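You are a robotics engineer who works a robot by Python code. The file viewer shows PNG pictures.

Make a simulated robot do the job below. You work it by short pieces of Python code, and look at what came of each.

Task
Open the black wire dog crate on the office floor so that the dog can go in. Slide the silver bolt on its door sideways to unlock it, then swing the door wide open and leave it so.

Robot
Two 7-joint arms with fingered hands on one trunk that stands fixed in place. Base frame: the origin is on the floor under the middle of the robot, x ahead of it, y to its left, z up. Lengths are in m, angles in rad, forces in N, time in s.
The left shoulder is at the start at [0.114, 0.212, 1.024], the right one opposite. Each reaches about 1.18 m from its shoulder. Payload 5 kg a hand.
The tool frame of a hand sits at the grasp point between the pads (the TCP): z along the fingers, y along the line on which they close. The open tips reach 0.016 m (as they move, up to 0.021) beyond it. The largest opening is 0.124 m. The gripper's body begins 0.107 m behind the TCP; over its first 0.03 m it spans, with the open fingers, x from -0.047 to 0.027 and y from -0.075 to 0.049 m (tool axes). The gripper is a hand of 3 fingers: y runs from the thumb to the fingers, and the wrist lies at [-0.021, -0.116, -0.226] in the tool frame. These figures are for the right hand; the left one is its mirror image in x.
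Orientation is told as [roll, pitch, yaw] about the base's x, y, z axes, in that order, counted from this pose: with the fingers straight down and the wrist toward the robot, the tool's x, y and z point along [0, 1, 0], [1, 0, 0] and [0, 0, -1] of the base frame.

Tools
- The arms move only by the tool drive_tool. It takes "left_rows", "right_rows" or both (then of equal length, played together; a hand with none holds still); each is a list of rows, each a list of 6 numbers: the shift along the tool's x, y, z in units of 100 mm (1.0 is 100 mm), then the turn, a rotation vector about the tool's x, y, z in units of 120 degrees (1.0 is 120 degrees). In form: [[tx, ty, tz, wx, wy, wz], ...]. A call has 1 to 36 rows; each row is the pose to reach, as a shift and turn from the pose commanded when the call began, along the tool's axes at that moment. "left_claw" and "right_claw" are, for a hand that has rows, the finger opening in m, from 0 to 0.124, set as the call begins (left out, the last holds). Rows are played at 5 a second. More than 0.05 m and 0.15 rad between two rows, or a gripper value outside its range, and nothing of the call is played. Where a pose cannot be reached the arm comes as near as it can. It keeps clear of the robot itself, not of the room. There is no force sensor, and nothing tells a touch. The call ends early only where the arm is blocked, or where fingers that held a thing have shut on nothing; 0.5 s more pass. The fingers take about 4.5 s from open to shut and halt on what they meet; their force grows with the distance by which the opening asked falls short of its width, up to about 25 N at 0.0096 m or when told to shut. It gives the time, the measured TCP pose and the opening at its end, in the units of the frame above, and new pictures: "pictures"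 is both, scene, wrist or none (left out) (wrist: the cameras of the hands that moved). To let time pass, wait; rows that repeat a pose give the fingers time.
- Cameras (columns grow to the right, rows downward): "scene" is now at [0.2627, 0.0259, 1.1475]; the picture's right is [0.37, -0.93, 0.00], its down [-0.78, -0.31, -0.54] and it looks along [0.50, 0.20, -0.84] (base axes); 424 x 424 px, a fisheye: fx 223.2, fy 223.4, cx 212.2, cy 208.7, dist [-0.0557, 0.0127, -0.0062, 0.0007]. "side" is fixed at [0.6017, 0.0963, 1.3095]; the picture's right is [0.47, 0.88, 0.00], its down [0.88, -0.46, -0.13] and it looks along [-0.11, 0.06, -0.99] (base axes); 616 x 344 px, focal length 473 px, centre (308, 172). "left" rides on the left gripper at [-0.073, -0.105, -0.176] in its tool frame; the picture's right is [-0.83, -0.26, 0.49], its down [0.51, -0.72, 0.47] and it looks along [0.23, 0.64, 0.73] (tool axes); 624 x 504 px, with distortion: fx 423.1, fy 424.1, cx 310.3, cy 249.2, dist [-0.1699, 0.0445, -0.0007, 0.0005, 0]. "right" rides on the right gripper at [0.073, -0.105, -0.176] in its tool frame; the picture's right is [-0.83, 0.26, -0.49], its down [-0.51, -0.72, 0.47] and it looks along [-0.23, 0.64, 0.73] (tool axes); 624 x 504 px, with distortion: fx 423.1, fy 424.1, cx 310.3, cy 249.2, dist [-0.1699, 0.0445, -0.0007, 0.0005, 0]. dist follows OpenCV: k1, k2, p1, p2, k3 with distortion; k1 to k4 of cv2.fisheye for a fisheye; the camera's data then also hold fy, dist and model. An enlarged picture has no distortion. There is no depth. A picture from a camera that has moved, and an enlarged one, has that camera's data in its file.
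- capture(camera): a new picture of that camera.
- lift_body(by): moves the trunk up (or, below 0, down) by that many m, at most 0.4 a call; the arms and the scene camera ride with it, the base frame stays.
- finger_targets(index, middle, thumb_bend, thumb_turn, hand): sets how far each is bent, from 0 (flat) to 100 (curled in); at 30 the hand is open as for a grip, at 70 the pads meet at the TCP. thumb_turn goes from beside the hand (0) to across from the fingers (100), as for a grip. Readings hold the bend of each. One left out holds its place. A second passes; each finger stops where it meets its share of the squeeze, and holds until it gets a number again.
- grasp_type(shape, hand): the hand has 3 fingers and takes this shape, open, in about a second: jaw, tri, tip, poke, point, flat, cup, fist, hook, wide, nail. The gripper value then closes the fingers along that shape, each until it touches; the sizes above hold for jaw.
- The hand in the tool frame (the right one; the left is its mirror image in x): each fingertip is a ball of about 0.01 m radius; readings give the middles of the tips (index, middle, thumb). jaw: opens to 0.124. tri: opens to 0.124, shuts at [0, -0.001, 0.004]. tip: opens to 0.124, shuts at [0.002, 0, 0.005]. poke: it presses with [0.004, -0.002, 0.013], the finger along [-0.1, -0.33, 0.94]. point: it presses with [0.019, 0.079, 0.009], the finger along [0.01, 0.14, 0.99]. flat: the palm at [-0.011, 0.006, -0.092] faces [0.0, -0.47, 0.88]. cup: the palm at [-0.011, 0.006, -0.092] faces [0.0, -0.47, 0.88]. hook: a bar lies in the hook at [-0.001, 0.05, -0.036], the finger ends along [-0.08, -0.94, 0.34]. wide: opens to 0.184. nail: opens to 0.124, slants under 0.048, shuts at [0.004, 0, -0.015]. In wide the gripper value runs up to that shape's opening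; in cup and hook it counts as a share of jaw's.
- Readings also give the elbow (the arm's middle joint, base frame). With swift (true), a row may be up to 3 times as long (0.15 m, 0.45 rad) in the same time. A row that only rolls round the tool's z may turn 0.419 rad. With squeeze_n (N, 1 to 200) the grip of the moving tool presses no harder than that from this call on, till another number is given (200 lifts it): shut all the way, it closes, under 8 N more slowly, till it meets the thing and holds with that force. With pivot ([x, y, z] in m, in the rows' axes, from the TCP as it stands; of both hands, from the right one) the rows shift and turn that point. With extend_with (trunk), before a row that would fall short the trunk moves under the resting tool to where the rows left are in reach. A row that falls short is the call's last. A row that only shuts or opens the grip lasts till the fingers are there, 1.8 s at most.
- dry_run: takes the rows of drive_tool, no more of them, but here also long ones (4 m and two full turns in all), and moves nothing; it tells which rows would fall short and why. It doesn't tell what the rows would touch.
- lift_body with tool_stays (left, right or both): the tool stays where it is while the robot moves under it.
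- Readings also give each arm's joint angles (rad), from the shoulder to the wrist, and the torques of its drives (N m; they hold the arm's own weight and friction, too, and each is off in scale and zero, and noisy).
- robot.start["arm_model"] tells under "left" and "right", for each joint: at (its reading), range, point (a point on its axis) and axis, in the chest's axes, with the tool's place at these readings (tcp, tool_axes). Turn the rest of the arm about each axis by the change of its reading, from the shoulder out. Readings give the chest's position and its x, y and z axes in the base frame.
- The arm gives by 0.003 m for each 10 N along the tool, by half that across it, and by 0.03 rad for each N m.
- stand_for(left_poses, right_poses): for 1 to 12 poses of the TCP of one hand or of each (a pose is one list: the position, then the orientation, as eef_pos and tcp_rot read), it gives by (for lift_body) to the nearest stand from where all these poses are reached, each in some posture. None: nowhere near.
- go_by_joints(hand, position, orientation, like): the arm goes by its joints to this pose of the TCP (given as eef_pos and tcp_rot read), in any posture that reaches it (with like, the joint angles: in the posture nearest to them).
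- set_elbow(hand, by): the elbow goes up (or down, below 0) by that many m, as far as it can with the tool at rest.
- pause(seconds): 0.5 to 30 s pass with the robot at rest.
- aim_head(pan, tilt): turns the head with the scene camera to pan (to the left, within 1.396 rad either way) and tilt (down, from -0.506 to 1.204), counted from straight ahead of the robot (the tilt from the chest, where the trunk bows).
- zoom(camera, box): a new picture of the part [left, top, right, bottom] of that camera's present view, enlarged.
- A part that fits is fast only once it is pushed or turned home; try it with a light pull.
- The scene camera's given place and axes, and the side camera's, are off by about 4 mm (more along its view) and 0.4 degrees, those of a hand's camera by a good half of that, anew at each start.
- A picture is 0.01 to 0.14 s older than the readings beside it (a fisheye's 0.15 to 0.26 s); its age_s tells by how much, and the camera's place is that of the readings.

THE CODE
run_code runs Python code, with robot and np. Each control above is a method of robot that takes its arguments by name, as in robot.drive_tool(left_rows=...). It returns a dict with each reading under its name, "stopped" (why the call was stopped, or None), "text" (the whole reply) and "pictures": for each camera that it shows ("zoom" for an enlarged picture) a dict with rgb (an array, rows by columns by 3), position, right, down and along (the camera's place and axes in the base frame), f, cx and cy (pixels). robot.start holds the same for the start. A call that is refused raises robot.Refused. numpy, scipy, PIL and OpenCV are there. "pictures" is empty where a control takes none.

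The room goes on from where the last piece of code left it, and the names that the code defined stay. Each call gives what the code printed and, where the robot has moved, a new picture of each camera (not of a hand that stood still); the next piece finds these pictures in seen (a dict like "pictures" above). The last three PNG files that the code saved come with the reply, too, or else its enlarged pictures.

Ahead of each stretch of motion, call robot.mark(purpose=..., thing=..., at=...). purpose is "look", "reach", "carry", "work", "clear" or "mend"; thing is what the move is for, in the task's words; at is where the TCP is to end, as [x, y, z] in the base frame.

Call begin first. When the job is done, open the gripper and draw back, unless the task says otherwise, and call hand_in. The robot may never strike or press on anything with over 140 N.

Request:
begin()

```text
The code runs in /workdir/runs/start0.
clock: 0.0
left_eef_pos: [0.4321, 0.4169, 0.5515]
left_tcp_rot: [0.0, 0.0, -0.001]
left_opening: 0.1236
left_shape: jaw
left_bend: [30.0, 30.0, 30.0, 97.0]
left_fingertips: [[-0.0085, 0.0708, 0.0037], [0.0154, 0.0708, 0.0046], [-0.0004, -0.0722, 0.0015]]
left_joint angles: [-0.073, 0.653, 0.459, 2.424, 0.632, -1.101, 0.257]
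left_joint torques: [-1.33, 15.15, 8.85, 9.37, -0.18, 1.5, -0.01]
left_elbow: [-0.1159, 0.5151, 0.7327]
right_eef_pos: [0.8266, -0.104, 0.551]
right_tcp_rot: [0.0, 0.001, 0.0]
right_opening: 0.1236
right_shape: jaw
right_bend: [30.0, 30.0, 30.0, 97.0]
right_fingertips: [[0.0101, 0.0716, 0.0041], [-0.0163, 0.0717, 0.0048], [-0.0005, -0.0719, 0.0026]]
right_joint angles: [1.147, 0.284, -0.476, 1.733, 0.162, -1.436, 0.506]
right_joint torques: [21.57, -0.33, 9.64, 15.68, -0.72, 1.18, 0.39]
right_elbow: [0.348, -0.3293, 0.6232]
trunk travel left (down, up): [-0.214, 0.35]
chest position: [0.0985, 0.0001, 1.0371]
chest axes: [[0.7743, -0.0002, -0.6328], [0.0002, 1.0, 0.0], [0.6328, -0.0001, 0.7743]]
head pan, tilt: [0.379, 1.0]
at 0 s; pictures: scene, right, left, side
```

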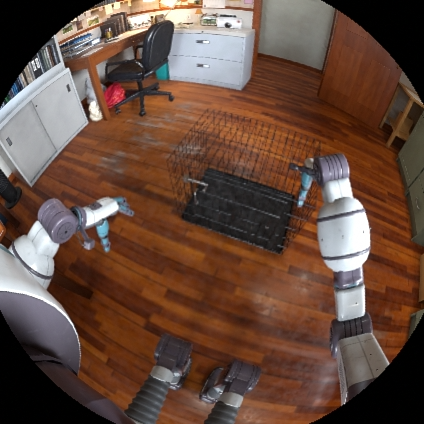

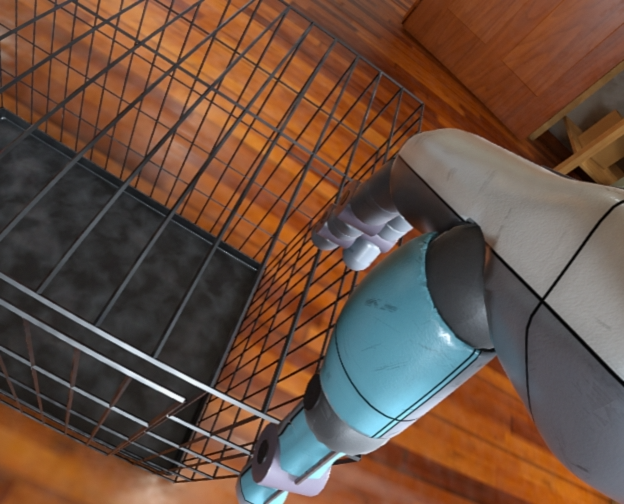

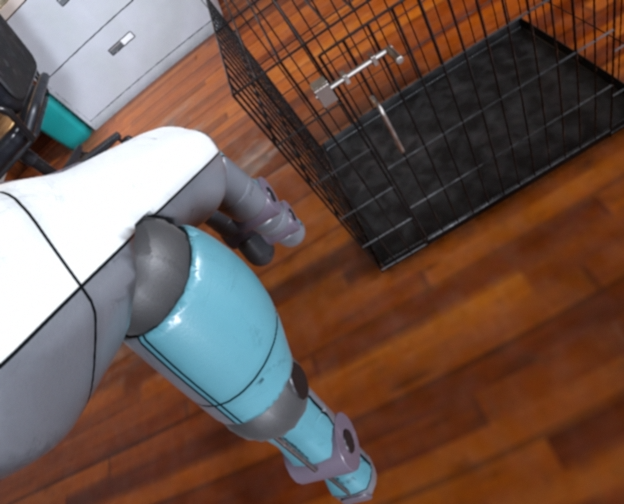

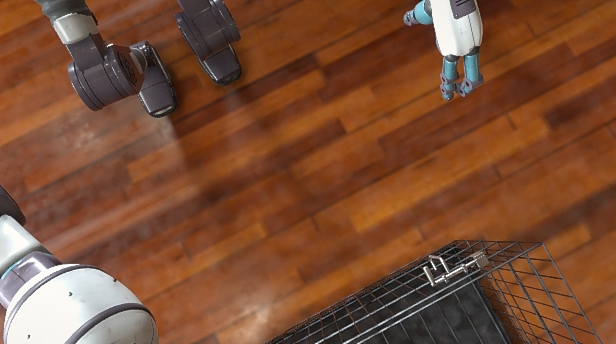

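```python
from PIL import Image
import cv2
print(robot.start.keys())
for k,v in robot.start['pictures'].items():
    print(k,{a:(b if a!='rgb' else b.shape) for a,b in v.items()})
Z={}
def zoom(name,cam,box):
    r=robot.zoom(camera=cam,box=box)
    p=r['pictures']['zoom']
    Z[name]=p
    Image.fromarray(p['rgb']).save(name+'.png')
    print(name,{a:(b if a!='rgb' else b.shape) for a,b in p.items()})
    return p
zoom('s1','scene',[160,100,330,270])
zoom('d1','side',[405,225,505,315])
zoom('l1','left',[295,20,435,170])
```

```text
dict_keys(['stopped', 'text', 'clock', 'left_eef_pos', 'left_tcp_rot', 'left_opening', 'left_shape', 'left_bend', 'left_fingertips', 'left_joint angles', 'left_joint torques', 'left_elbow', 'right_eef_pos', 'right_tcp_rot', 'right_opening', 'right_shape', 'right_bend', 'right_fingertips', 'right_joint angles', 'right_joint torques', 'right_elbow', 'trunk travel left (down, up)', 'chest position', 'chest axes', 'head pan, tilt', 'pictures', 'arm_model'])
scene {'position': array([0.2627, 0.0259, 1.1475]), 'right': array([ 0.3688, -0.9295,  0.    ]), 'down': array([-0.7819, -0.3103, -0.5408]), 'along': array([ 0.5026,  0.1994, -0.8412]), 'f': 223.2, 'cx': 212.2, 'cy': 208.7, 'fy': 223.4, 'dist': array([-0.0557,  0.0127, -0.0062,  0.0007]), 'model': 'fisheye', 'age_s': 0.23, 'rgb': (424, 424, 3)}
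right {'position': array([ 0.7209, -0.031 ,  0.7285]), 'right': array([ 0.2617, -0.8305,  0.4917]), 'down': array([-0.7215, -0.5067, -0.4718]), 'along': array([ 0.641 , -0.2313, -0.7318]), 'f': 423.1, 'cx': 310.3, 'cy': 249.2, 'fy': 424.1, 'dist': array([-0.1699,  0.0445, -0.0007,  0.0005,  0.    ]), 'model': 'radial', 'age_s': 0.038, 'rgb': (504, 624, 3)}
left {'position': array([0.3292, 0.3448, 0.7305]), 'right': array([-0.2613, -0.8307, -0.4915]), 'down': array([-0.7215,  0.5064, -0.4723]), 'along': array([ 0.6412,  0.2312, -0.7317]), 'f': 423.1, 'cx': 310.3, 'cy': 249.2, 'fy': 424.1, 'dist': array([-0.1699,  0.0445, -0.0007,  0.0005,  0.    ]), 'model': 'radial', 'age_s': 0.047, 'rgb': (504, 624, 3)}
side {'position': array([0.6017, 0.0963, 1.3095]), 'right': array([0.467 , 0.8843, 0.    ]), 'down': array([ 0.877 , -0.4631, -0.1284]), 'along': array([-0.1135,  0.06  , -0.9917]), 'f': 472.6, 'cx': 308.0, 'cy': 172.0, 'age_s': 0.117, 'rgb': (344, 616, 3)}
s1 {'position': array([0.2627, 0.0259, 1.1475]), 'right': array([ 0.3688, -0.9295,  0.    ]), 'down': array([-0.7819, -0.3103, -0.5408]), 'along': array([ 0.5026,  0.1994, -0.8412]), 'f': 452.8, 'cx': 120.2, 'cy': 279.0, 'age_s': 0.23, 'rgb': (424, 424, 3)}
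d1 {'position': array([0.6017, 0.0963, 1.3095]), 'right': array([0.467 , 0.8843, 0.    ]), 'down': array([ 0.877 , -0.4631, -0.1284]), 'along': array([-0.1135,  0.06  , -0.9917]), 'f': 1806.3, 'cx': -253.9, 'cy': -202.6, 'age_s': 0.117, 'rgb': (344, 616, 3)}
l1 {'position': array([0.3292, 0.3448, 0.7305]), 'right': array([-0.2613, -0.8307, -0.4915]), 'down': array([-0.7215,  0.5064, -0.4723]), 'along': array([ 0.6412,  0.2312, -0.7317]), 'f': 1292.7, 'cx': 133.2, 'cy': 745.8, 'age_s': 0.047, 'rgb': (503, 624, 3)}
at 0 s; pictures: s1.png, d1.png, l1.png
```

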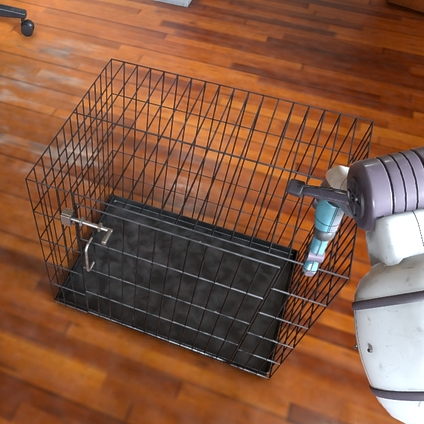

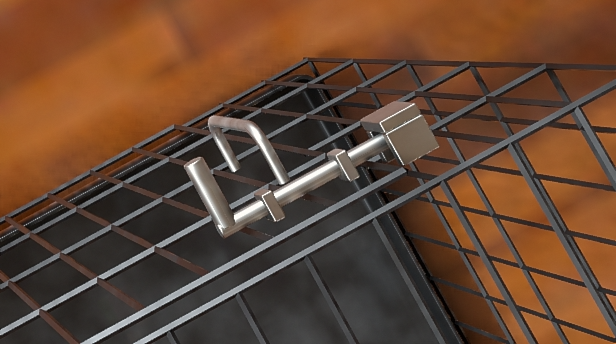

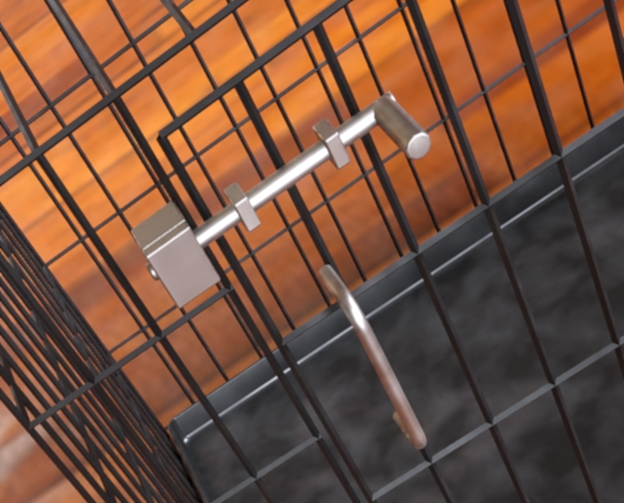

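```python
def ray(p,u,v):
    if 'dist' in p:
        K=np.array([[p['f'],0,p['cx']],[0,p['fy'],p['cy']],[0,0,1]])
        pt=np.array([[[u,v]]],float)
        if p['model']=='fisheye': x,y=cv2.fisheye.undistortPoints(pt,K,np.array(p['dist']))[0,0]
        else: x,y=cv2.undistortPoints(pt,K,np.array(p['dist']))[0,0]
    else:
        x=(u-p['cx'])/p['f'];y=(v-p['cy'])/p['f']
    d=p['along']+x*p['right']+y*p['down']
    return np.array(p['position']),d/np.linalg.norm(d)
def tri(*obs):
    A=np.zeros((3,3));b=np.zeros(3);rs=[]
    for p,u,v in obs:
        if isinstance(p,str):p=Z[p]
        o,d=ray(p,u,v);M=np.eye(3)-np.outer(d,d);A+=M;b+=M@o;rs.append((o,M))
    x=np.linalg.solve(A,b)
    return x.round(4),[round(float(np.linalg.norm(M@(x-o))),4) for o,M in rs]
def onz(p,u,v,z):
    if isinstance(p,str):p=Z[p]
    o,d=ray(p,u,v);return (o+d*(z-o[2])/d[2]).round(4)
def proj(p,X):
    if isinstance(p,str):p=Z[p]
    X=np.array(X)-p['position'];c=np.array([X@p['right'],X@p['down'],X@p['along']])
    if 'dist' in p:
        K=np.array([[p['f'],0,p['cx']],[0,p['fy'],p['cy']],[0,0,1]])
        if p['model']=='fisheye': return cv2.fisheye.projectPoints(c.reshape(1,1,3),np.zeros(3),np.zeros(3),K,np.array(p['dist']))[0][0,0]
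        return cv2.projectPoints(c.reshape(1,1,3),np.zeros(3),np.zeros(3),K,np.array(p['dist']))[0][0,0]
    return np.array([p['cx']+p['f']*c[0]/c[2],p['cy']+p['f']*c[1]/c[2]])
print('peg tip',tri(('d1',194,163),('l1',417,146)),tri(('d1',194,163),('l1',417,146),('s1',104,243)))
print('peg root',tri(('d1',225,226),('l1',385,110)))
print('guide1',tri(('d1',270,203),('l1',331,143)))
print('guide2',tri(('d1',343,165),('l1',242,207)))
print('bolt at keeper',tri(('d1',384,143),('l1',198,238)))
print('handle top',tri(('d1',250,127),('l1',352,305)))
print('handle bot',tri(('d1',214,122),('l1',420,443)))
print('handle top root',tri(('d1',283,180),('l1',327,272)))
print('handle bot root',tri(('d1',236,168),('l1',398,417)))
for n,(u,v) in dict(fl=(54,300),fr=(270,378)).items(): print(n,onz('s1',u,v,0.005))
zoom('s2','scene',[255,170,335,260])
zoom('r1','right',[0,250,300,500])
zoom('l2','left',[370,0,624,280])
```

```text
peg tip (array([0.7558, 0.2564, 0.4415]), [0.002, 0.002]) (array([0.7551, 0.2559, 0.4397]), [0.001, 0.0034, 0.003])
peg root (array([0.7882, 0.2554, 0.4405]), [0.0022, 0.0022])
guide1 (array([0.7882, 0.2785, 0.4425]), [0.0017, 0.0017])
guide2 (array([0.7892, 0.3182, 0.4415]), [0.0019, 0.0019])
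bolt at keeper (array([0.789 , 0.3393, 0.4422]), [0.0009, 0.0009])
handle top (array([0.7623, 0.2998, 0.3932]), [0.003, 0.003])
handle bot (array([0.7656, 0.3015, 0.306 ]), [0.0017, 0.0017])
handle top root (array([0.7925, 0.3007, 0.3915]), [0.002, 0.002])
handle bot root (array([0.794 , 0.3017, 0.3   ]), [0.0024, 0.0024])
fl [0.8066 0.4491 0.005 ]
fr [ 0.8029 -0.1836  0.005 ]
s2 {'position': array([0.2627, 0.0259, 1.1475]), 'right': array([ 0.3688, -0.9295,  0.    ]), 'down': array([-0.7819, -0.3103, -0.5408]), 'along': array([ 0.5026,  0.1994, -0.8412]), 'f': 906.2, 'cx': -167.2, 'cy': 180.9, 'age_s': 0.23, 'rgb': (424, 424, 3)}
r1 {'position': array([ 0.7209, -0.031 ,  0.7285]), 'right': array([ 0.2617, -0.8305,  0.4917]), 'down': array([-0.7215, -0.5067, -0.4718]), 'along': array([ 0.641 , -0.2313, -0.7318]), 'f': 730.5, 'cx': 633.4, 'cy': -1.4, 'age_s': 0.038, 'rgb': (503, 624, 3)}
l2 {'position': array([0.3292, 0.3448, 0.7305]), 'right': array([-0.2613, -0.8307, -0.4915]), 'down': array([-0.7215,  0.5064, -0.4723]), 'along': array([ 0.6412,  0.2312, -0.7317]), 'f': 660.5, 'cx': 46.1, 'cy': 449.6, 'age_s': 0.047, 'rgb': (503, 624, 3)}
at 0 s; pictures: s2.png, r1.png, l2.png
```

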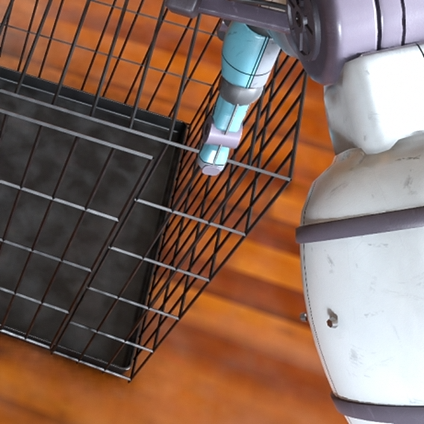

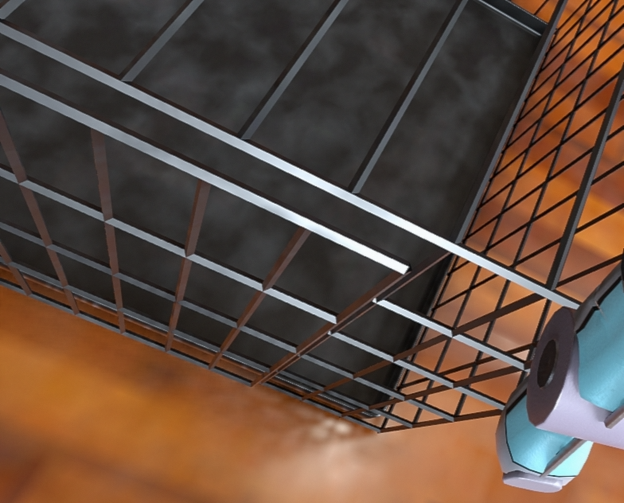

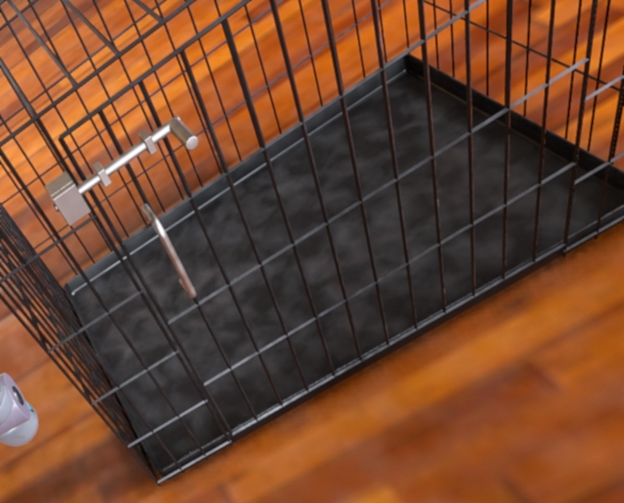

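```python
print('door top hinge corner',tri(('s2',152,157),('r1',408,270)))
print('door bottom hinge corner',tri(('s2',52,347),('r1',254,384),('l2',566,250)))
print('crate FR bottom',tri(('s2',130,380),('r1',380,432)))
print('crate FR top',onz('s2',291,180,0.5))
print('door top free',tri(('l1',163,136),('d1',405,172)))
print('crate FL top',tri(('s1',25,178),(robot.start['pictures']['side'],543,242)))
print('crate FL bot',tri(('s1',54,300),('d1',306,59),('l2',160,482)))
print(robot.start['arm_model'])
zoom('d2','side',[420,245,495,290])
zoom('l3','left',[305,40,410,120])
zoom('s3','scene',[178,168,218,212])
```

```text
door top hinge corner (array([ 0.7894, -0.07  ,  0.4805]), [0.0007, 0.0007])
door bottom hinge corner (array([ 0.7933, -0.0688,  0.0342]), [0.0028, 0.0025, 0.0036])
crate FR bottom (array([ 0.7944, -0.1781,  0.0175]), [0.0004, 0.0004])
crate FR top [ 0.794  -0.1823  0.5   ]
door top free (array([0.7963, 0.3308, 0.4809]), [0.0013, 0.0013])
crate FL top (array([0.8004, 0.4416, 0.5012]), [0.0005, 0.0005])
crate FL bot (array([0.802 , 0.4402, 0.0204]), [0.0042, 0.0036, 0.0012])
{'left': {'at': [-0.07261, 0.65328, 0.45832, 2.42374, 0.63268, -1.10113, 0.25691], 'range': [[-1.15192, 2.96706], [-0.40143, 2.56563], [-2.56563, 2.56563], [0.03491, 2.51327], [-2.86234, 2.86234], [-2.00713, 2.00713], [-3.00197, 3.00197]], 'point': [[0.02, 0.1279, 0.0], [0.02, 0.2117, 0.0], [0.0117, 0.299, -0.1137], [0.0252, 0.5151, -0.3716], [0.1397, 0.5069, -0.2816], [0.3332, 0.4389, -0.0623], [0.3867, 0.4388, -0.0754]], 'axis': [[0.0, -1.0, 0.0], [0.9974, 0.0, -0.0726], [0.0577, -0.6078, 0.792], [0.4017, -0.7121, -0.5758], [-0.6445, 0.2267, -0.7302], [-0.0606, -0.9672, -0.2468], [-0.9713, 0.0002, 0.2377]], 'slides': [False, False, False, False, False, False, False], 'tcp': [0.5656, 0.4175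, -0.1637], 'tool_axes': [[0.0002, 1.0, 0.0001], [0.7744, -0.0002, 0.6327], [0.6327, -0.0001, -0.7744]]}, 'right': {'at': [1.14686, 0.28362, -0.47735, 1.73224, 0.16197, -1.43658, 0.50615], 'range': [[-1.15192, 2.96706], [-0.40143, 2.56563], [-2.56563, 2.56563], [0.03491, 2.51327], [-2.86234, 2.86234], [-2.00713, 2.00713], [-3.00197, 3.00197]], 'point': [[0.02, -0.128, 0.0], [0.02, -0.2117, 0.0], [0.1456, -0.2519, -0.0567], [0.456, -0.3298, -0.1618], [0.5372, -0.2693, -0.0569], [0.638, -0.125, 0.1865], [0.6914, -0.1251, 0.1734]], 'axis': [[0.0, -1.0, 0.0], [-0.4114, 0.0, -0.9115], [0.875, -0.2798, -0.3949], [-0.0376, -0.8527, 0.521], [0.3356, 0.4803, 0.8104], [0.1148, -0.8747, 0.4709], [0.9715, -0.0002, -0.2371]], 'slides': [False, False, False, False, False, False, False], 'tcp': [0.8704, -0.1037, 0.0852], 'tool_axes': [[0.0002, 1.0, 0.0001], [0.774, -0.0002, 0.6332], [0.6332, -0.0001, -0.774]]}}
d2 {'position': array([0.6017, 0.0963, 1.3095]), 'right': array([0.467 , 0.8843, 0.    ]), 'down': array([ 0.877 , -0.4631, -0.1284]), 'along': array([-0.1135,  0.06  , -0.9917]), 'f': 3612.5, 'cx': -834.8, 'cy': -558.0, 'age_s': 0.117, 'rgb': (344, 616, 3)}
l3 {'position': array([0.3292, 0.3448, 0.7305]), 'right': array([-0.2613, -0.8307, -0.4915]), 'down': array([-0.7215,  0.5064, -0.4723]), 'along': array([ 0.6412,  0.2312, -0.7317]), 'f': 2390.2, 'cx': 31.3, 'cy': 1241.8, 'age_s': 0.047, 'rgb': (503, 624, 3)}
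s3 {'position': array([0.2627, 0.0259, 1.1475]), 'right': array([ 0.3688, -0.9295,  0.    ]), 'down': array([-0.7819, -0.3103, -0.5408]), 'along': array([ 0.5026,  0.1994, -0.8412]), 'f': 1581.7, 'cx': 314.9, 'cy': 347.7, 'age_s': 0.23, 'rgb': (424, 424, 3)}
at 0 s; pictures: d2.png, l3.png, s3.png
```

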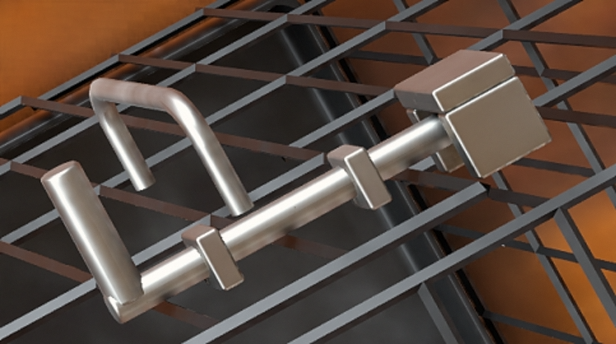

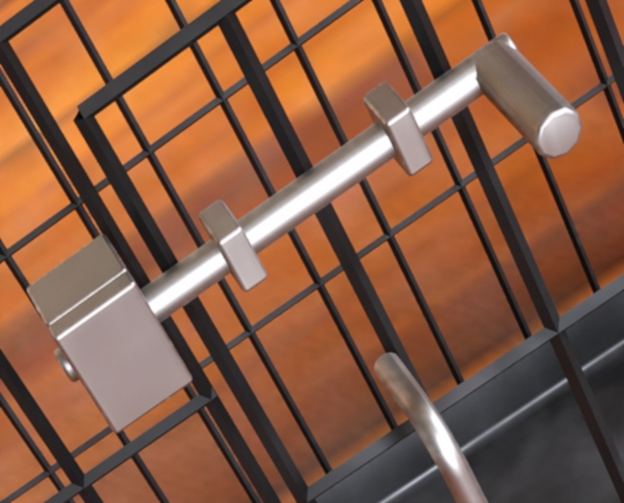

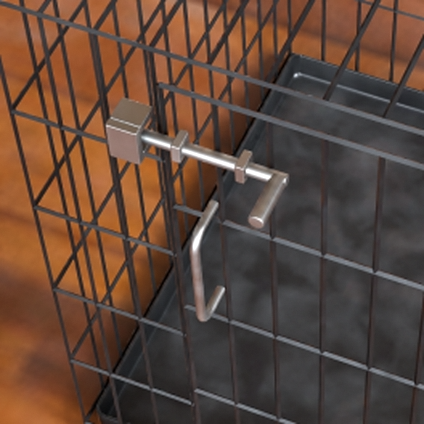

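```python
from scipy.spatial.transform import Rotation as Rot, Slerp
def onx(p,u,v,x):
    if isinstance(p,str):p=Z[p]
    o,d=ray(p,u,v);return (o+d*(x-o[0])/d[0]).round(4)
print('peg tip',tri(('d2',60,171),('l3',559,132),('s3',256,221)))
print('peg root',tri(('d2',127,298),('l3',497,62),('s3',278,180)))
print('bolt tip',onx('l3',68,362,0.790),'keeper front corners',tri(('d2',433,93),('l3',136,286)),tri(('d2',505,55),('l3',59,343)))
print('keeper in d2',onz('d2',447,117,0.456),onz('d2',517,78,0.456),onz('d2',479,177,0.456),'peg',onz('d2',127,298,0.441))
R0=np.array([[0,1,0],[1,0,0],[0,0,-1.]]).T
def Rof(rpy): return Rot.from_euler('xyz',rpy).as_matrix()@R0
def rpyof(R): return Rot.from_matrix(R@R0.T).as_euler('xyz')
def Rz(a): return Rot.from_euler('z',a).as_matrix()
def rows_from(P0,Rc,poses):
    return [list(map(float,np.r_[Rc.T@(np.array(p)-P0)/0.1, Rot.from_matrix(Rc.T@R).as_rotvec()/np.radians(120)])) for p,R in poses]
cmdP=np.array(robot.start['right_eef_pos']);cmdR=Rof(robot.start['right_tcp_rot'])
H=np.array([0.792,-0.071,0]);YAW=-0.011
def RA(th,s=1):
    z=np.array([np.cos(th),0,-np.sin(th)]);y=np.array([0,s*1.,0]);return Rz(YAW)@np.c_[np.cross(y,z),y,z]
def swing(P,R,a): return H+Rz(a)@(P-H),Rz(a)@R
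for s in (1,-1):
  for th in (10,20,30):
    R=RA(np.radians(th),s);G=np.array([0.760,0.256,0.439]);pre=G-0.06*R[:,2]
    mid=Slerp([0,1],Rot.from_matrix([cmdR,R]))(0.5).as_matrix()
    S=G+[0,-0.035,0]
    poses=[([0.72,0.07,0.57],mid),(pre,R),(G,R),(S,R)]+[swing(S,R,np.radians(a)) for a in range(10,111,10)]
    p,Re=poses[-1];poses.append((p-0.08*Re[:,2],Re))
    print(s,th,robot.dry_run(right_rows=rows_from(cmdP,cmdR,poses))['text'])
```

```text
peg tip (array([0.7542, 0.2561, 0.4406]), [0.0014, 0.0028, 0.0024])
peg root (array([0.7867, 0.2557, 0.4404]), [0.0017, 0.0028, 0.0029])
bolt tip [0.79   0.3612 0.4419] keeper front corners (array([0.7778, 0.3396, 0.4542]), [0.0015, 0.0015]) (array([0.7781, 0.3589, 0.4536]), [0.0013, 0.0013])
keeper in d2 [0.7833 0.3377 0.456 ] [0.7832 0.3566 0.456 ] [0.7986 0.3373 0.456 ] peg [0.7875 0.2541 0.441 ]
1 10 right hand would fall short: row 14, 15, 16 (row 14: the arm would meet the robot's body; short by 0.018 m and 2.234 rad; another posture of the arm reaches the last pose; with extend_with the robot looks for a place from which the rows are in reach)
right fingertips at the last pose, as now bent (base frame): [[0.486, -0.296, 0.444], [0.484, -0.292, 0.468], [0.621, -0.249, 0.453]]
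1 20 right hand would fall short: row 14, 15, 16 (row 14: the arm would meet the robot's body; short by 0.018 m and 2.164 rad; another posture of the arm reaches the last pose; with extend_with the robot looks for a place from which the rows are in reach)
right fingertips at the last pose, as now bent (base frame): [[0.486, -0.294, 0.457], [0.482, -0.286, 0.48], [0.62, -0.246, 0.466]]
1 30 right hand would fall short: row 14, 15, 16 (row 14: the arm would meet the robot's body; short by 0.018 m and 2.112 rad; another posture of the arm reaches the last pose; with extend_with the robot looks for a place from which the rows are in reach)
right fingertips at the last pose, as now bent (base frame): [[0.484, -0.291, 0.47], [0.479, -0.278, 0.491], [0.618, -0.24, 0.479]]
-1 10 right hand would fall short: row 2, 3, 4, 5, 6, 7, 8, 9, 10, 11, 12, 13, 14, 15, 16 (row 2: joint 7 at its end (1 is at the shoulder); short by 0.04 m and 0.175 rad; another posture of the arm reaches the last pose; with extend_with the robot looks for a place from which the rows are in reach)
right fingertips at the last pose, as now bent (base frame): [[0.619, -0.246, 0.462], [0.621, -0.249, 0.437], [0.486, -0.297, 0.453]]
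-1 20 right hand would fall short: row 2, 3, 4, 5, 6, 7, 8, 9, 10, 11, 12, 13, 14, 15, 16 (row 2: joint 2, 7 at its end (1 is at the shoulder); short by 0.01 m and 0.052 rad; another posture of the arm reaches the last pose; with extend_with the robot looks for a place from which the rows are in reach)
right fingertips at the last pose, as now bent (base frame): [[0.618, -0.242, 0.474], [0.621, -0.248, 0.45], [0.484, -0.294, 0.466]]
-1 30 right hand would fall short: row 2, 3 (row 2: the arm would meet the other arm; short by 0.015 m and 0.07 rad; another posture of the arm reaches the last pose; with extend_with the robot looks for a place from which the rows are in reach)
right fingertips at the last pose, as now bent (base frame): [[0.615, -0.235, 0.485], [0.62, -0.246, 0.463], [0.482, -0.288, 0.478]]
at 0 s; pictures: scene, side
```

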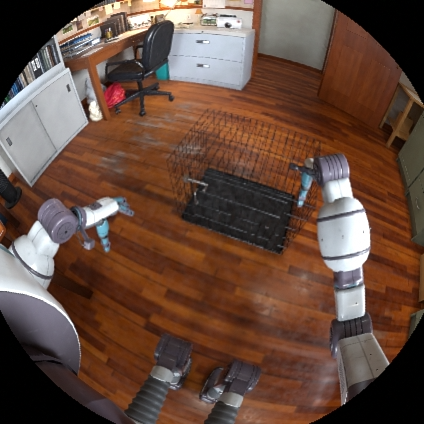

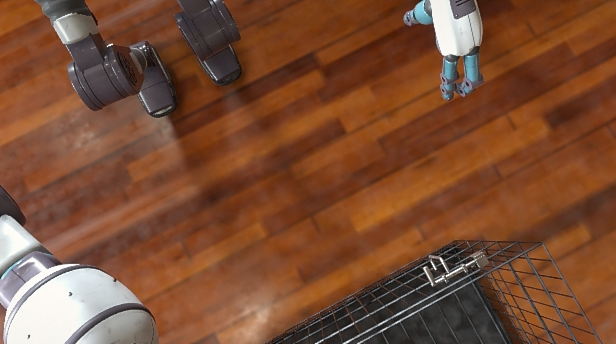

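```python
def rows_from(P0,Rc,poses):
    out=[];prev=np.zeros(3)
    for p,R in poses:
        w=Rot.from_matrix(Rc.T@R).as_rotvec();n=np.linalg.norm(w)
        if n>1e-6:
            w2=w*(1-2*np.pi/n)
            if np.linalg.norm(w2-prev)<np.linalg.norm(w-prev):w=w2
        prev=w
        out.append(list(map(float,np.r_[Rc.T@(np.array(p)-P0)/0.1,w/np.radians(120)])))
    return out
for s in (1,):
  for th in (10,20,30):
    R=RA(np.radians(th),s);G=np.array([0.760,0.256,0.439]);pre=G-0.06*R[:,2]
    mid=Slerp([0,1],Rot.from_matrix([cmdR,R]))(0.5).as_matrix()
    S=G+[0,-0.035,0]
    poses=[([0.72,0.07,0.57],mid),(pre,R),(G,R),(S,R)]+[swing(S,R,np.radians(a)) for a in range(10,111,10)]
    p,Re=poses[-1];poses.append((p-0.08*Re[:,2],Re))
    print(s,th,robot.dry_run(right_rows=rows_from(cmdP,cmdR,poses))['text'])
M=robot.start['arm_model']['right'];CP=np.array(robot.start['chest position']);CA=np.array(robot.start['chest axes']).T
def fk(q):
    Rr=np.eye(3);t=np.zeros(3);pts=[]
    for i in range(7):
        p=np.array(M['point'][i]);pts.append(CP+CA@(Rr@p+t))
        Ri=Rot.from_rotvec(np.array(M['axis'][i])*(q[i]-M['at'][i])).as_matrix()
        t=t+Rr@(p-Ri@p);Rr=Rr@Ri
    return CP+CA@(Rr@np.array(M['tcp'])+t),CA@Rr@np.array(M['tool_axes']).T,pts
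def ik(q,P,R):
    q=np.array(q,float)
    def e(q):
        p,r,_=fk(q);return np.r_[P-p,0.3*Rot.from_matrix(R@r.T).as_rotvec()]
    for _ in range(80):
        e0=e(q)
        if np.linalg.norm(e0)<1e-4:break
        J=np.array([(e0-e(q+1e-5*np.eye(7)[i]))/1e-5 for i in range(7)]).T
        d=np.linalg.pinv(J)@e0;q+=d*min(1,0.1/np.abs(d).max())
    return q
R=RA(np.radians(20));pre=G-0.06*R[:,2];mid=Slerp([0,1],Rot.from_matrix([cmdR,R]))(0.5).as_matrix()
q=M['at']
for p,r in [([0.72,0.07,0.57],mid),(pre,R),(G,R),(S,R)]+[swing(S,R,np.radians(a)) for a in range(15,111,15)]:
    q=ik(q,np.array(p),r);pts=fk(q)[2];print(np.round(p,3),q.round(2),'elbow',pts[3].round(2),'wrist',pts[5].round(2))
sc=robot.start['pictures']['scene'];sd=robot.start['pictures']['side']
print('right knee',tri((sc,243,366),(sd,113,100)),'left knee',tri((sc,175,338),(sd,218,52)))
```

```text
1 10 every row is in reach
right fingertips at the last pose, as now bent (base frame): [[0.486, -0.296, 0.444], [0.484, -0.292, 0.468], [0.621, -0.249, 0.453]]
1 20 every row is in reach
right fingertips at the last pose, as now bent (base frame): [[0.486, -0.294, 0.457], [0.482, -0.286, 0.48], [0.62, -0.246, 0.466]]
1 30 every row is in reach
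right fingertips at the last pose, as now bent (base frame): [[0.484, -0.291, 0.47], [0.479, -0.278, 0.491], [0.618, -0.24, 0.479]]
[0.72 0.07 0.57] [ 1.1   0.33 -0.97  1.99 -0.25 -1.2   0.21] elbow [ 0.32 -0.34  0.61] wrist [0.53 0.04 0.73]
[0.704 0.257 0.46 ] [ 1.23  0.21 -1.39  1.57 -0.64 -0.66 -0.02] elbow [ 0.36 -0.27  0.62] wrist [0.5  0.14 0.56]
[0.76  0.256 0.439] [ 1.26  0.16 -1.35  1.41 -0.67 -0.55  0.04] elbow [ 0.38 -0.26  0.63] wrist [0.55 0.14 0.54]
[0.76  0.221 0.439] [ 1.26  0.23 -1.35  1.47 -0.66 -0.54  0.04] elbow [ 0.38 -0.29  0.63] wrist [0.55 0.11 0.54]
[0.686 0.203 0.439] [ 1.27  0.4  -1.44  1.64 -0.64 -0.35  0.01] elbow [ 0.37 -0.36  0.65] wrist [0.52 0.04 0.54]
[0.618 0.166 0.439] [ 1.29  0.55 -1.49  1.75 -0.66 -0.1   0.  ] elbow [ 0.36 -0.43  0.67] wrist [ 0.5  -0.04  0.54]
[0.563 0.113 0.439] [ 1.28  0.69 -1.48  1.8  -0.69  0.22 -0.03] elbow [ 0.34 -0.49  0.7 ] wrist [ 0.5  -0.11  0.54]
[0.523 0.047 0.439] [ 1.3   0.81 -1.47  1.78 -0.69  0.57 -0.11] elbow [ 0.32 -0.53  0.74] wrist [ 0.52 -0.19  0.54]
[ 0.502 -0.026  0.439] [ 1.36  0.87 -1.49  1.7  -0.69  0.93 -0.2 ] elbow [ 0.33 -0.56  0.77] wrist [ 0.56 -0.25  0.54]
[ 0.5   -0.103  0.439] [ 1.44  0.88 -1.52  1.56 -0.72  1.29 -0.29] elbow [ 0.34 -0.56  0.78] wrist [ 0.61 -0.31  0.54]
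[ 0.518 -0.177  0.439] [ 1.54  0.83 -1.56  1.36 -0.8   1.63 -0.42] elbow [ 0.38 -0.54  0.79] wrist [ 0.68 -0.35  0.54]
right knee (array([ 0.1901, -0.116 ,  0.4011]), [0.0066, 0.0066]) left knee (array([0.208 , 0.1157, 0.4322]), [0.0118, 0.0118])
at 0 s; pictures: scene, side
```

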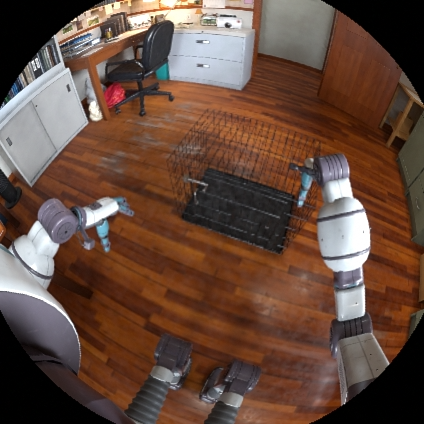

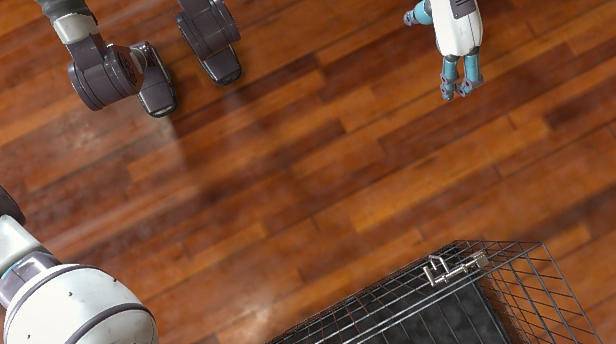

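```python
import itertools
RG=RA(np.radians(15));G=np.array([0.760,0.256,0.438]);pre=G-0.045*RG[:,2]
def bez(c,t):
    c=[np.array(x,float) for x in c]
    while len(c)>1:c=[a+(b-a)*t for a,b in zip(c,c[1:])]
    return c[0]
def ease(n,ramp=3):
    v=np.minimum(1,np.minimum(np.arange(1,n+1),np.arange(n,0,-1))/(ramp+0.5));return np.cumsum(v)/v.sum()
def go(poses,**kw):
    global cmdP,cmdR,last
    last=robot.drive_tool(right_rows=rows_from(cmdP,cmdR,poses),**kw)
    cmdP,cmdR=np.array(poses[-1][0]),poses[-1][1]
    print('stopped',last['stopped'],'cmd',cmdP.round(4),rpyof(cmdR).round(3))
    print('\n'.join(l for l in last['text'].split('\n') if not l.startswith('left')))
    return last
sl=Slerp([0,1],Rot.from_matrix([cmdR,RG]))
c=[cmdP,[0.72,-0.05,0.59],[0.64,0.24,0.48],pre]
poses=[(bez(c,t),sl(min(1,t)).as_matrix()) for t in ease(19)]
box=np.array(list(itertools.product([-.037,.031],[-.083,.091],[-.159,.021]))+[[.1,-.105,-.176]])
cl=[]
for p,R in poses:
    W=p+box@R.T;cl.append(np.hypot(np.maximum(0,0.788-W[:,0]),np.maximum(0,W[:,2]-0.505)).min())
print(np.round(cl,3))
st=max(np.linalg.norm(a[0]-b[0]) for a,b in zip(poses,poses[1:]));print(st)
t=robot.dry_run(right_rows=rows_from(cmdP,cmdR,poses))['text'];print(t)
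if min(cl)>0.015 and 'every row' in t:
    robot.mark(purpose='reach',thing='silver bolt on the crate door',at=G.tolist())
    go(poses,right_claw=0.04)
    zoom('d4','side',[385,205,505,305]);zoom('l4','left',[305,20,465,170]);zoom('r4','right',[200,170,440,400])
```

```text
[0.028 0.033 0.038 0.041 0.041 0.039 0.034 0.026 0.024 0.032 0.043 0.04
 0.039 0.04  0.043 0.044 0.044 0.042 0.041]
0.03275702116649058
every row is in reach
right fingertips at the last pose, as now bent (base frame): [[0.718, 0.328, 0.441], [0.726, 0.329, 0.465], [0.717, 0.185, 0.45]]
stopped None cmd [0.7165 0.2565 0.4496] [-1.309  0.     1.56 ]
clock: 4.2
right_eef_pos: [0.7155, 0.2559, 0.4507]
right_tcp_rot: [-1.312, -0.004, 1.555]
right_opening: 0.0399
right_shape: jaw
right_bend: [57.0, 57.0, 57.0, 100.0]
right_fingertips: [[0.0081, 0.0287, 0.0043], [-0.016, 0.0297, 0.0041], [-0.0004, -0.0308, 0.0042]]
right_joint angles: [1.222, 0.19, -1.401, 1.501, -0.843, -0.637, 0.112]
right_joint torques: [16.59, -10.01, 11.35, 16.48, -1.12, 0.47, 0.45]
right_elbow: [0.3605, -0.2662, 0.6153]
right joints allow a turn about the tool's z of: [2.618, -2.269]
trunk travel left (down, up): [-0.214, 0.35]
chest position: [0.0986, 0.0001, 1.0369]
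chest axes: [[0.7741, 0.0, -0.633], [0.0, 1.0, 0.0], [0.633, 0.0, 0.7741]]
head pan, tilt: [0.379, 1.0]
d4 {'position': array([0.6017, 0.0963, 1.3095]), 'right': array([0.467 , 0.8843, 0.    ]), 'down': array([ 0.877 , -0.4631, -0.1284]), 'along': array([-0.1135,  0.06  , -0.9917]), 'f': 1625.6, 'cx': -163.3, 'cy': -113.5, 'age_s': 0.087, 'rgb': (344, 616, 3)}
l4 {'position': array([0.3292, 0.3448, 0.7305]), 'right': array([-0.2613, -0.8307, -0.4916]), 'down': array([-0.7216,  0.5064, -0.4722]), 'along': array([ 0.6412,  0.2313, -0.7317]), 'f': 1276.6, 'cx': 69.2, 'cy': 742.7, 'age_s': 0.017, 'rgb': (503, 624, 3)}
r4 {'position': array([0.5244, 0.1551, 0.4255]), 'right': array([-0.259,  0.261,  0.93 ]), 'down': array([ 0.5747, -0.7322,  0.3656]), 'along': array([0.7763, 0.6291, 0.0396]), 'f': 897.1, 'cx': 290.1, 'cy': 171.0, 'age_s': 0.041, 'rgb': (503, 624, 3)}
at 4 s; pictures: scene, right, side, d4.png, l4.png, r4.png
```

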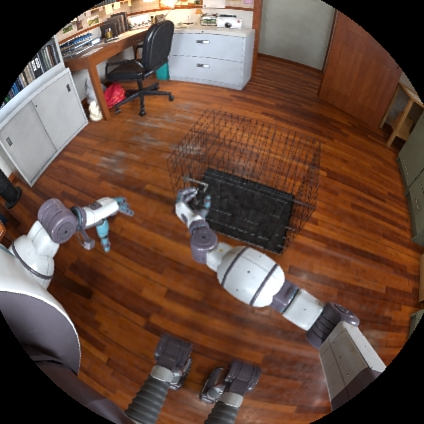

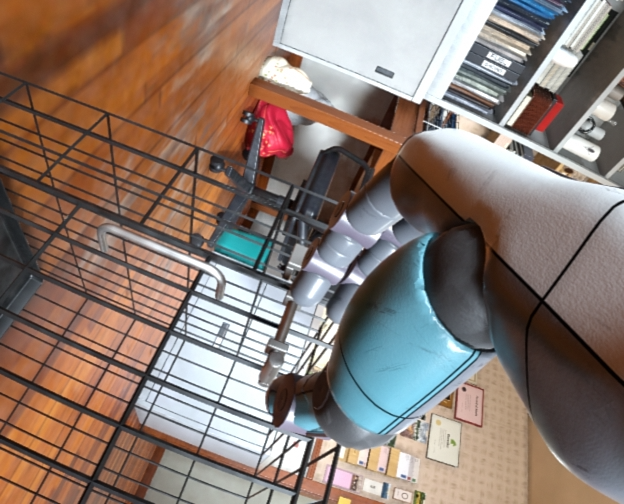

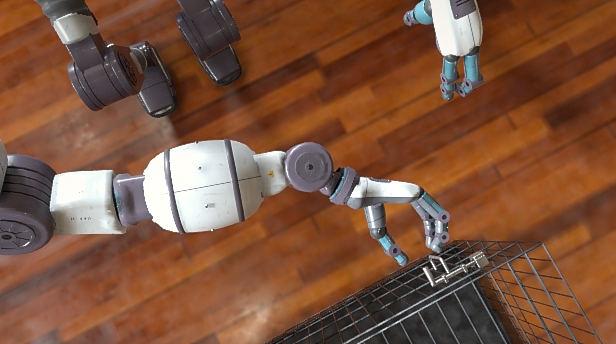

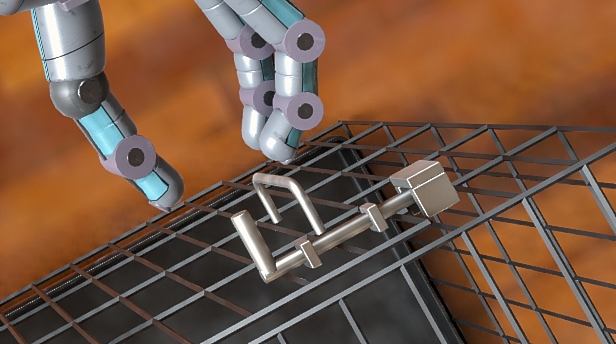

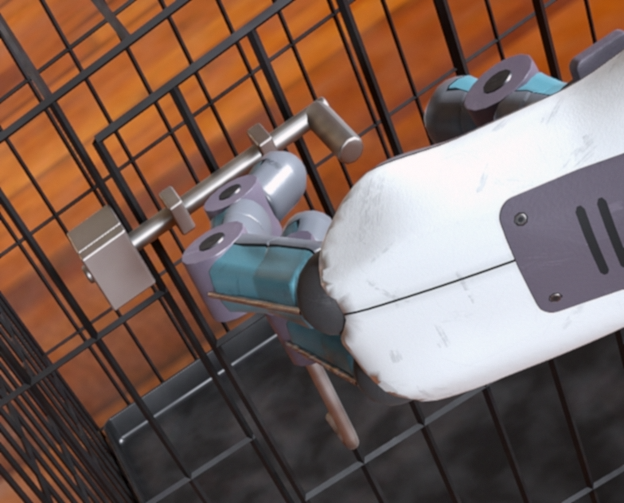

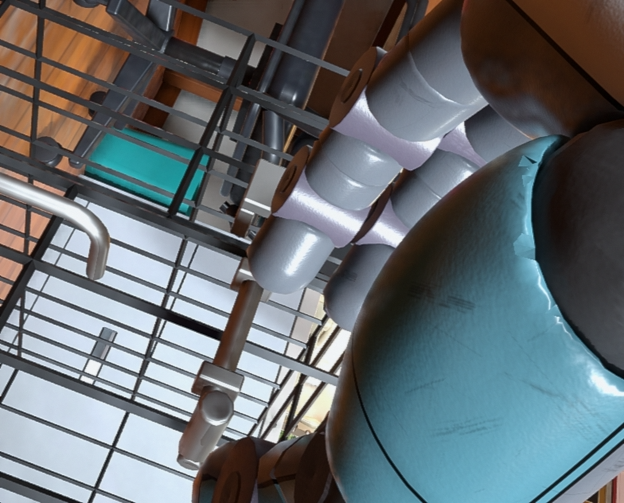

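```python
print('peg tip',tri(('d4',239,216),('l4',350,150),('r4',216,407)),tri(('l4',350,150),('r4',216,407)),onx('r4',216,407,0.754))
P=np.array(last['right_eef_pos']);Rm=Rof(last['right_tcp_rot'])
for t in last['right_fingertips']:
    w=P+Rm@np.array(t);print(w.round(4),[proj(n,w).round() for n in('d4','l4','r4')])
zoom('s5','scene',[262,180,327,258])
```

```text
peg tip (array([0.7563, 0.2562, 0.4404]), [0.0022, 0.0022, 0.0005]) (array([0.759 , 0.2576, 0.4401]), [0.0001, 0.0001]) [0.754  0.2555 0.4398]
[0.718  0.2846 0.4419] [array([255., 126.]), array([327., 243.]), array([286., 258.])]
[0.724  0.2854 0.4652] [array([274., 136.]), array([295., 184.]), array([363., 298.])]
[0.7192 0.225  0.4499] [array([161., 182.]), array([474., 117.]), array([247., 489.])]
s5 {'position': array([0.2628, 0.026 , 1.1473]), 'right': array([ 0.369 , -0.9294,  0.    ]), 'down': array([-0.7818, -0.3104, -0.5407]), 'along': array([ 0.5025,  0.1995, -0.8412]), 'f': 1069.0, 'cx': -224.2, 'cy': 154.2, 'age_s': 0.234, 'rgb': (424, 424, 3)}
at 4 s; pictures: s5.png
```

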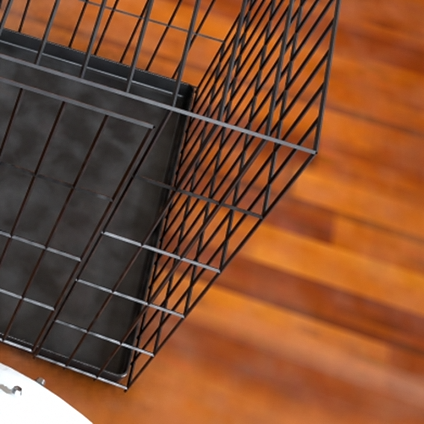

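```python
G=np.array([0.7615,0.254,0.438])
robot.mark(purpose='reach',thing='silver bolt on the crate door',at=G.tolist())
p0=cmdP.copy()
go([(p0+(G-p0)*t,RG) for t in ease(5,2)],right_claw=0.024)
go([(G,RG)],right_claw=0.0,squeeze_n=20)
zoom('d5','side',[385,205,505,305]);zoom('l5','left',[305,20,465,170]);zoom('r5','right',[200,200,400,400])
```

```text
stopped None cmd [0.7615 0.254  0.438 ] [-1.309  0.     1.56 ]
clock: 5.7
right_eef_pos: [0.7621, 0.2538, 0.4387]
right_tcp_rot: [-1.313, -0.005, 1.555]
right_opening: 0.0245
right_shape: jaw
right_bend: [63.0, 62.0, 62.0, 100.0]
right_fingertips: [[0.0084, 0.021, 0.0052], [-0.0149, 0.0222, 0.0045], [-0.0006, -0.0234, 0.003]]
right_joint angles: [1.265, 0.164, -1.384, 1.384, -0.873, -0.562, 0.188]
right_joint torques: [18.4, -11.43, 12.26, 14.68, -0.98, 0.4, 0.35]
right_elbow: [0.3821, -0.2569, 0.6288]
right joints allow a turn about the tool's z of: [2.269, -2.793]
trunk travel left (down, up): [-0.214, 0.35]
chest position: [0.0984, 0.0, 1.0372]
chest axes: [[0.7744, 0.0, -0.6327], [0.0, 1.0, 0.0001], [0.6327, -0.0001, 0.7744]]
head pan, tilt: [0.379, 1.0]
stopped None cmd [0.7615 0.254  0.438 ] [-1.309  0.     1.56 ]
clock: 7.7
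right_eef_pos: [0.7621, 0.2533, 0.4379]
right_tcp_rot: [-1.311, -0.006, 1.556]
right_opening: 0.0002
right_shape: jaw
right_bend: [71.0, 71.0, 69.0, 100.0]
right_fingertips: [[0.0096, 0.0037, 0.0043], [-0.0162, 0.0062, 0.0038], [-0.0004, -0.011, 0.0028]]
right_joint angles: [1.264, 0.164, -1.384, 1.382, -0.876, -0.56, 0.192]
right_joint torques: [20.03, -13.13, 12.87, 17.26, -1.43, 0.67, 0.44]
right_elbow: [0.3768, -0.2566, 0.6249]
right joints allow a turn about the tool's z of: [2.269, -2.793]
trunk travel left (down, up): [-0.214, 0.35]
chest position: [0.0987, 0.0001, 1.0371]
chest axes: [[0.7742, 0.0, -0.633], [0.0, 1.0, 0.0], [0.633, 0.0, 0.7742]]
head pan, tilt: [0.379, 1.0]
d5 {'position': array([0.6017, 0.0963, 1.3095]), 'right': array([0.467 , 0.8843, 0.    ]), 'down': array([ 0.877 , -0.4631, -0.1284]), 'along': array([-0.1135,  0.06  , -0.9917]), 'f': 1625.6, 'cx': -163.3, 'cy': -113.5, 'age_s': 0.086, 'rgb': (344, 616, 3)}
l5 {'position': array([0.3294, 0.3447, 0.7305]), 'right': array([-0.2614, -0.8308, -0.4914]), 'down': array([-0.7217,  0.5063, -0.4721]), 'along': array([ 0.6411,  0.2312, -0.7319]), 'f': 1276.6, 'cx': 69.2, 'cy': 742.7, 'age_s': 0.016, 'rgb': (503, 624, 3)}
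r5 {'position': array([0.5709, 0.1512, 0.413 ]), 'right': array([-0.2589,  0.2607,  0.9301]), 'down': array([ 0.5756, -0.7316,  0.3653]), 'along': array([0.7757, 0.6299, 0.0394]), 'f': 1035.1, 'cx': 338.6, 'cy': 121.6, 'age_s': 0.041, 'rgb': (503, 624, 3)}
at 8 s; pictures: scene, right, side, d5.png, l5.png, r5.png
```

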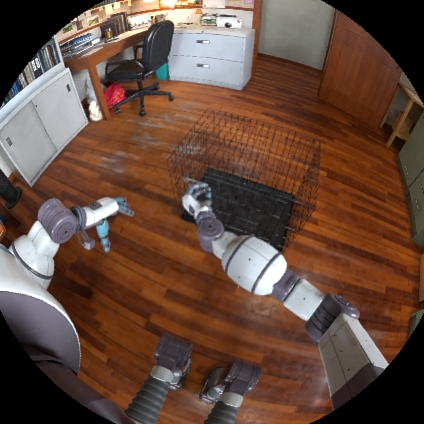

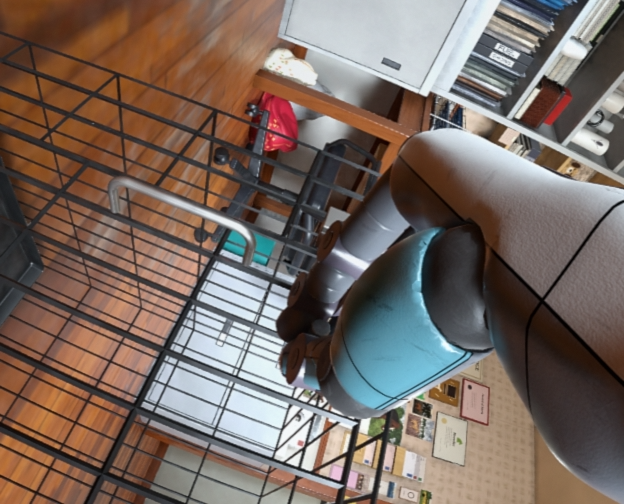

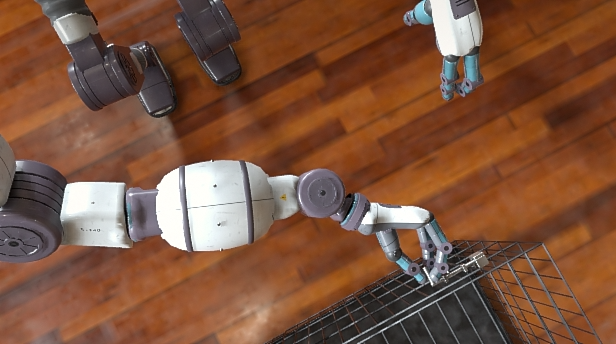

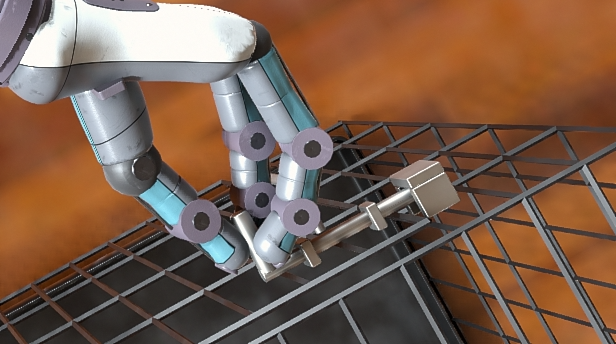

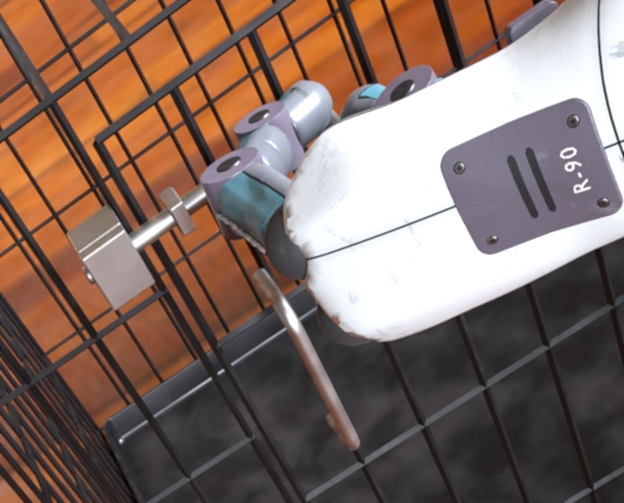

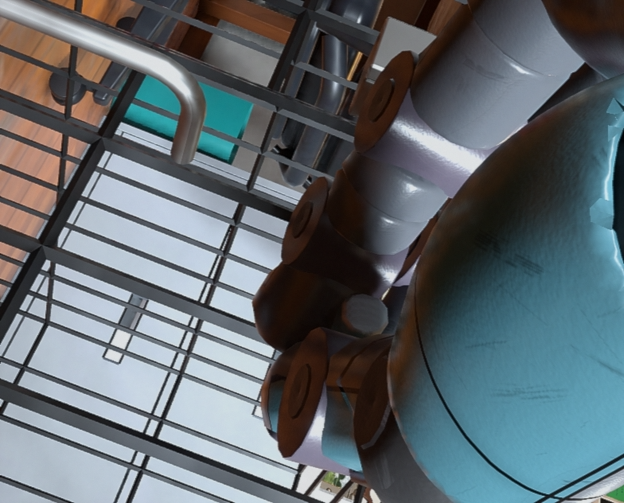

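```python
S=G-0.030*RG[:,1]
robot.mark(purpose='work',thing='silver bolt on the crate door',at=S.tolist())
go([(G+(S-G)*t,RG) for t in ease(7,2)])
zoom('d6','side',[385,205,505,305]);zoom('l6','left',[305,20,465,170]);zoom('r6','right',[200,200,400,400])
```

```text
stopped None cmd [0.7612 0.224  0.438 ] [-1.309  0.     1.56 ]
clock: 9.4
right_eef_pos: [0.7621, 0.2242, 0.4391]
right_tcp_rot: [-1.312, -0.001, 1.56]
right_opening: 0.0003
right_shape: jaw
right_bend: [71.0, 70.0, 69.0, 100.0]
right_fingertips: [[0.009, 0.0054, 0.0043], [-0.016, 0.0088, 0.004], [-0.0012, -0.0103, 0.0033]]
right_joint angles: [1.255, 0.222, -1.374, 1.433, -0.876, -0.543, 0.187]
right_joint torques: [18.16, -8.19, 13.31, 15.66, -0.91, 0.08, 0.46]
right_elbow: [0.3744, -0.2819, 0.6285]
right joints allow a turn about the tool's z of: [2.618, -3.665]
trunk travel left (down, up): [-0.214, 0.35]
chest position: [0.0985, 0.0002, 1.0372]
chest axes: [[0.7743, -0.0001, -0.6328], [0.0, 1.0, -0.0001], [0.6328, 0.0, 0.7743]]
head pan, tilt: [0.379, 1.0]
d6 {'position': array([0.6017, 0.0963, 1.3095]), 'right': array([0.467 , 0.8843, 0.    ]), 'down': array([ 0.877 , -0.4631, -0.1284]), 'along': array([-0.1135,  0.06  , -0.9917]), 'f': 1625.6, 'cx': -163.3, 'cy': -113.5, 'age_s': 0.097, 'rgb': (344, 616, 3)}
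l6 {'position': array([0.3292, 0.3448, 0.7304]), 'right': array([-0.2613, -0.8309, -0.4913]), 'down': array([-0.7216,  0.5063, -0.4723]), 'along': array([ 0.6412,  0.2311, -0.7319]), 'f': 1276.6, 'cx': 69.2, 'cy': 742.7, 'age_s': 0.028, 'rgb': (503, 624, 3)}
r6 {'position': array([0.5719, 0.1198, 0.4143]), 'right': array([-0.2613,  0.2627,  0.9288]), 'down': array([ 0.5779, -0.7281,  0.3685]), 'along': array([0.7731, 0.6331, 0.0384]), 'f': 1035.1, 'cx': 338.6, 'cy': 121.6, 'age_s': 0.019, 'rgb': (503, 624, 3)}
at 9 s; pictures: scene, right, side, d6.png, l6.png, r6.png
```

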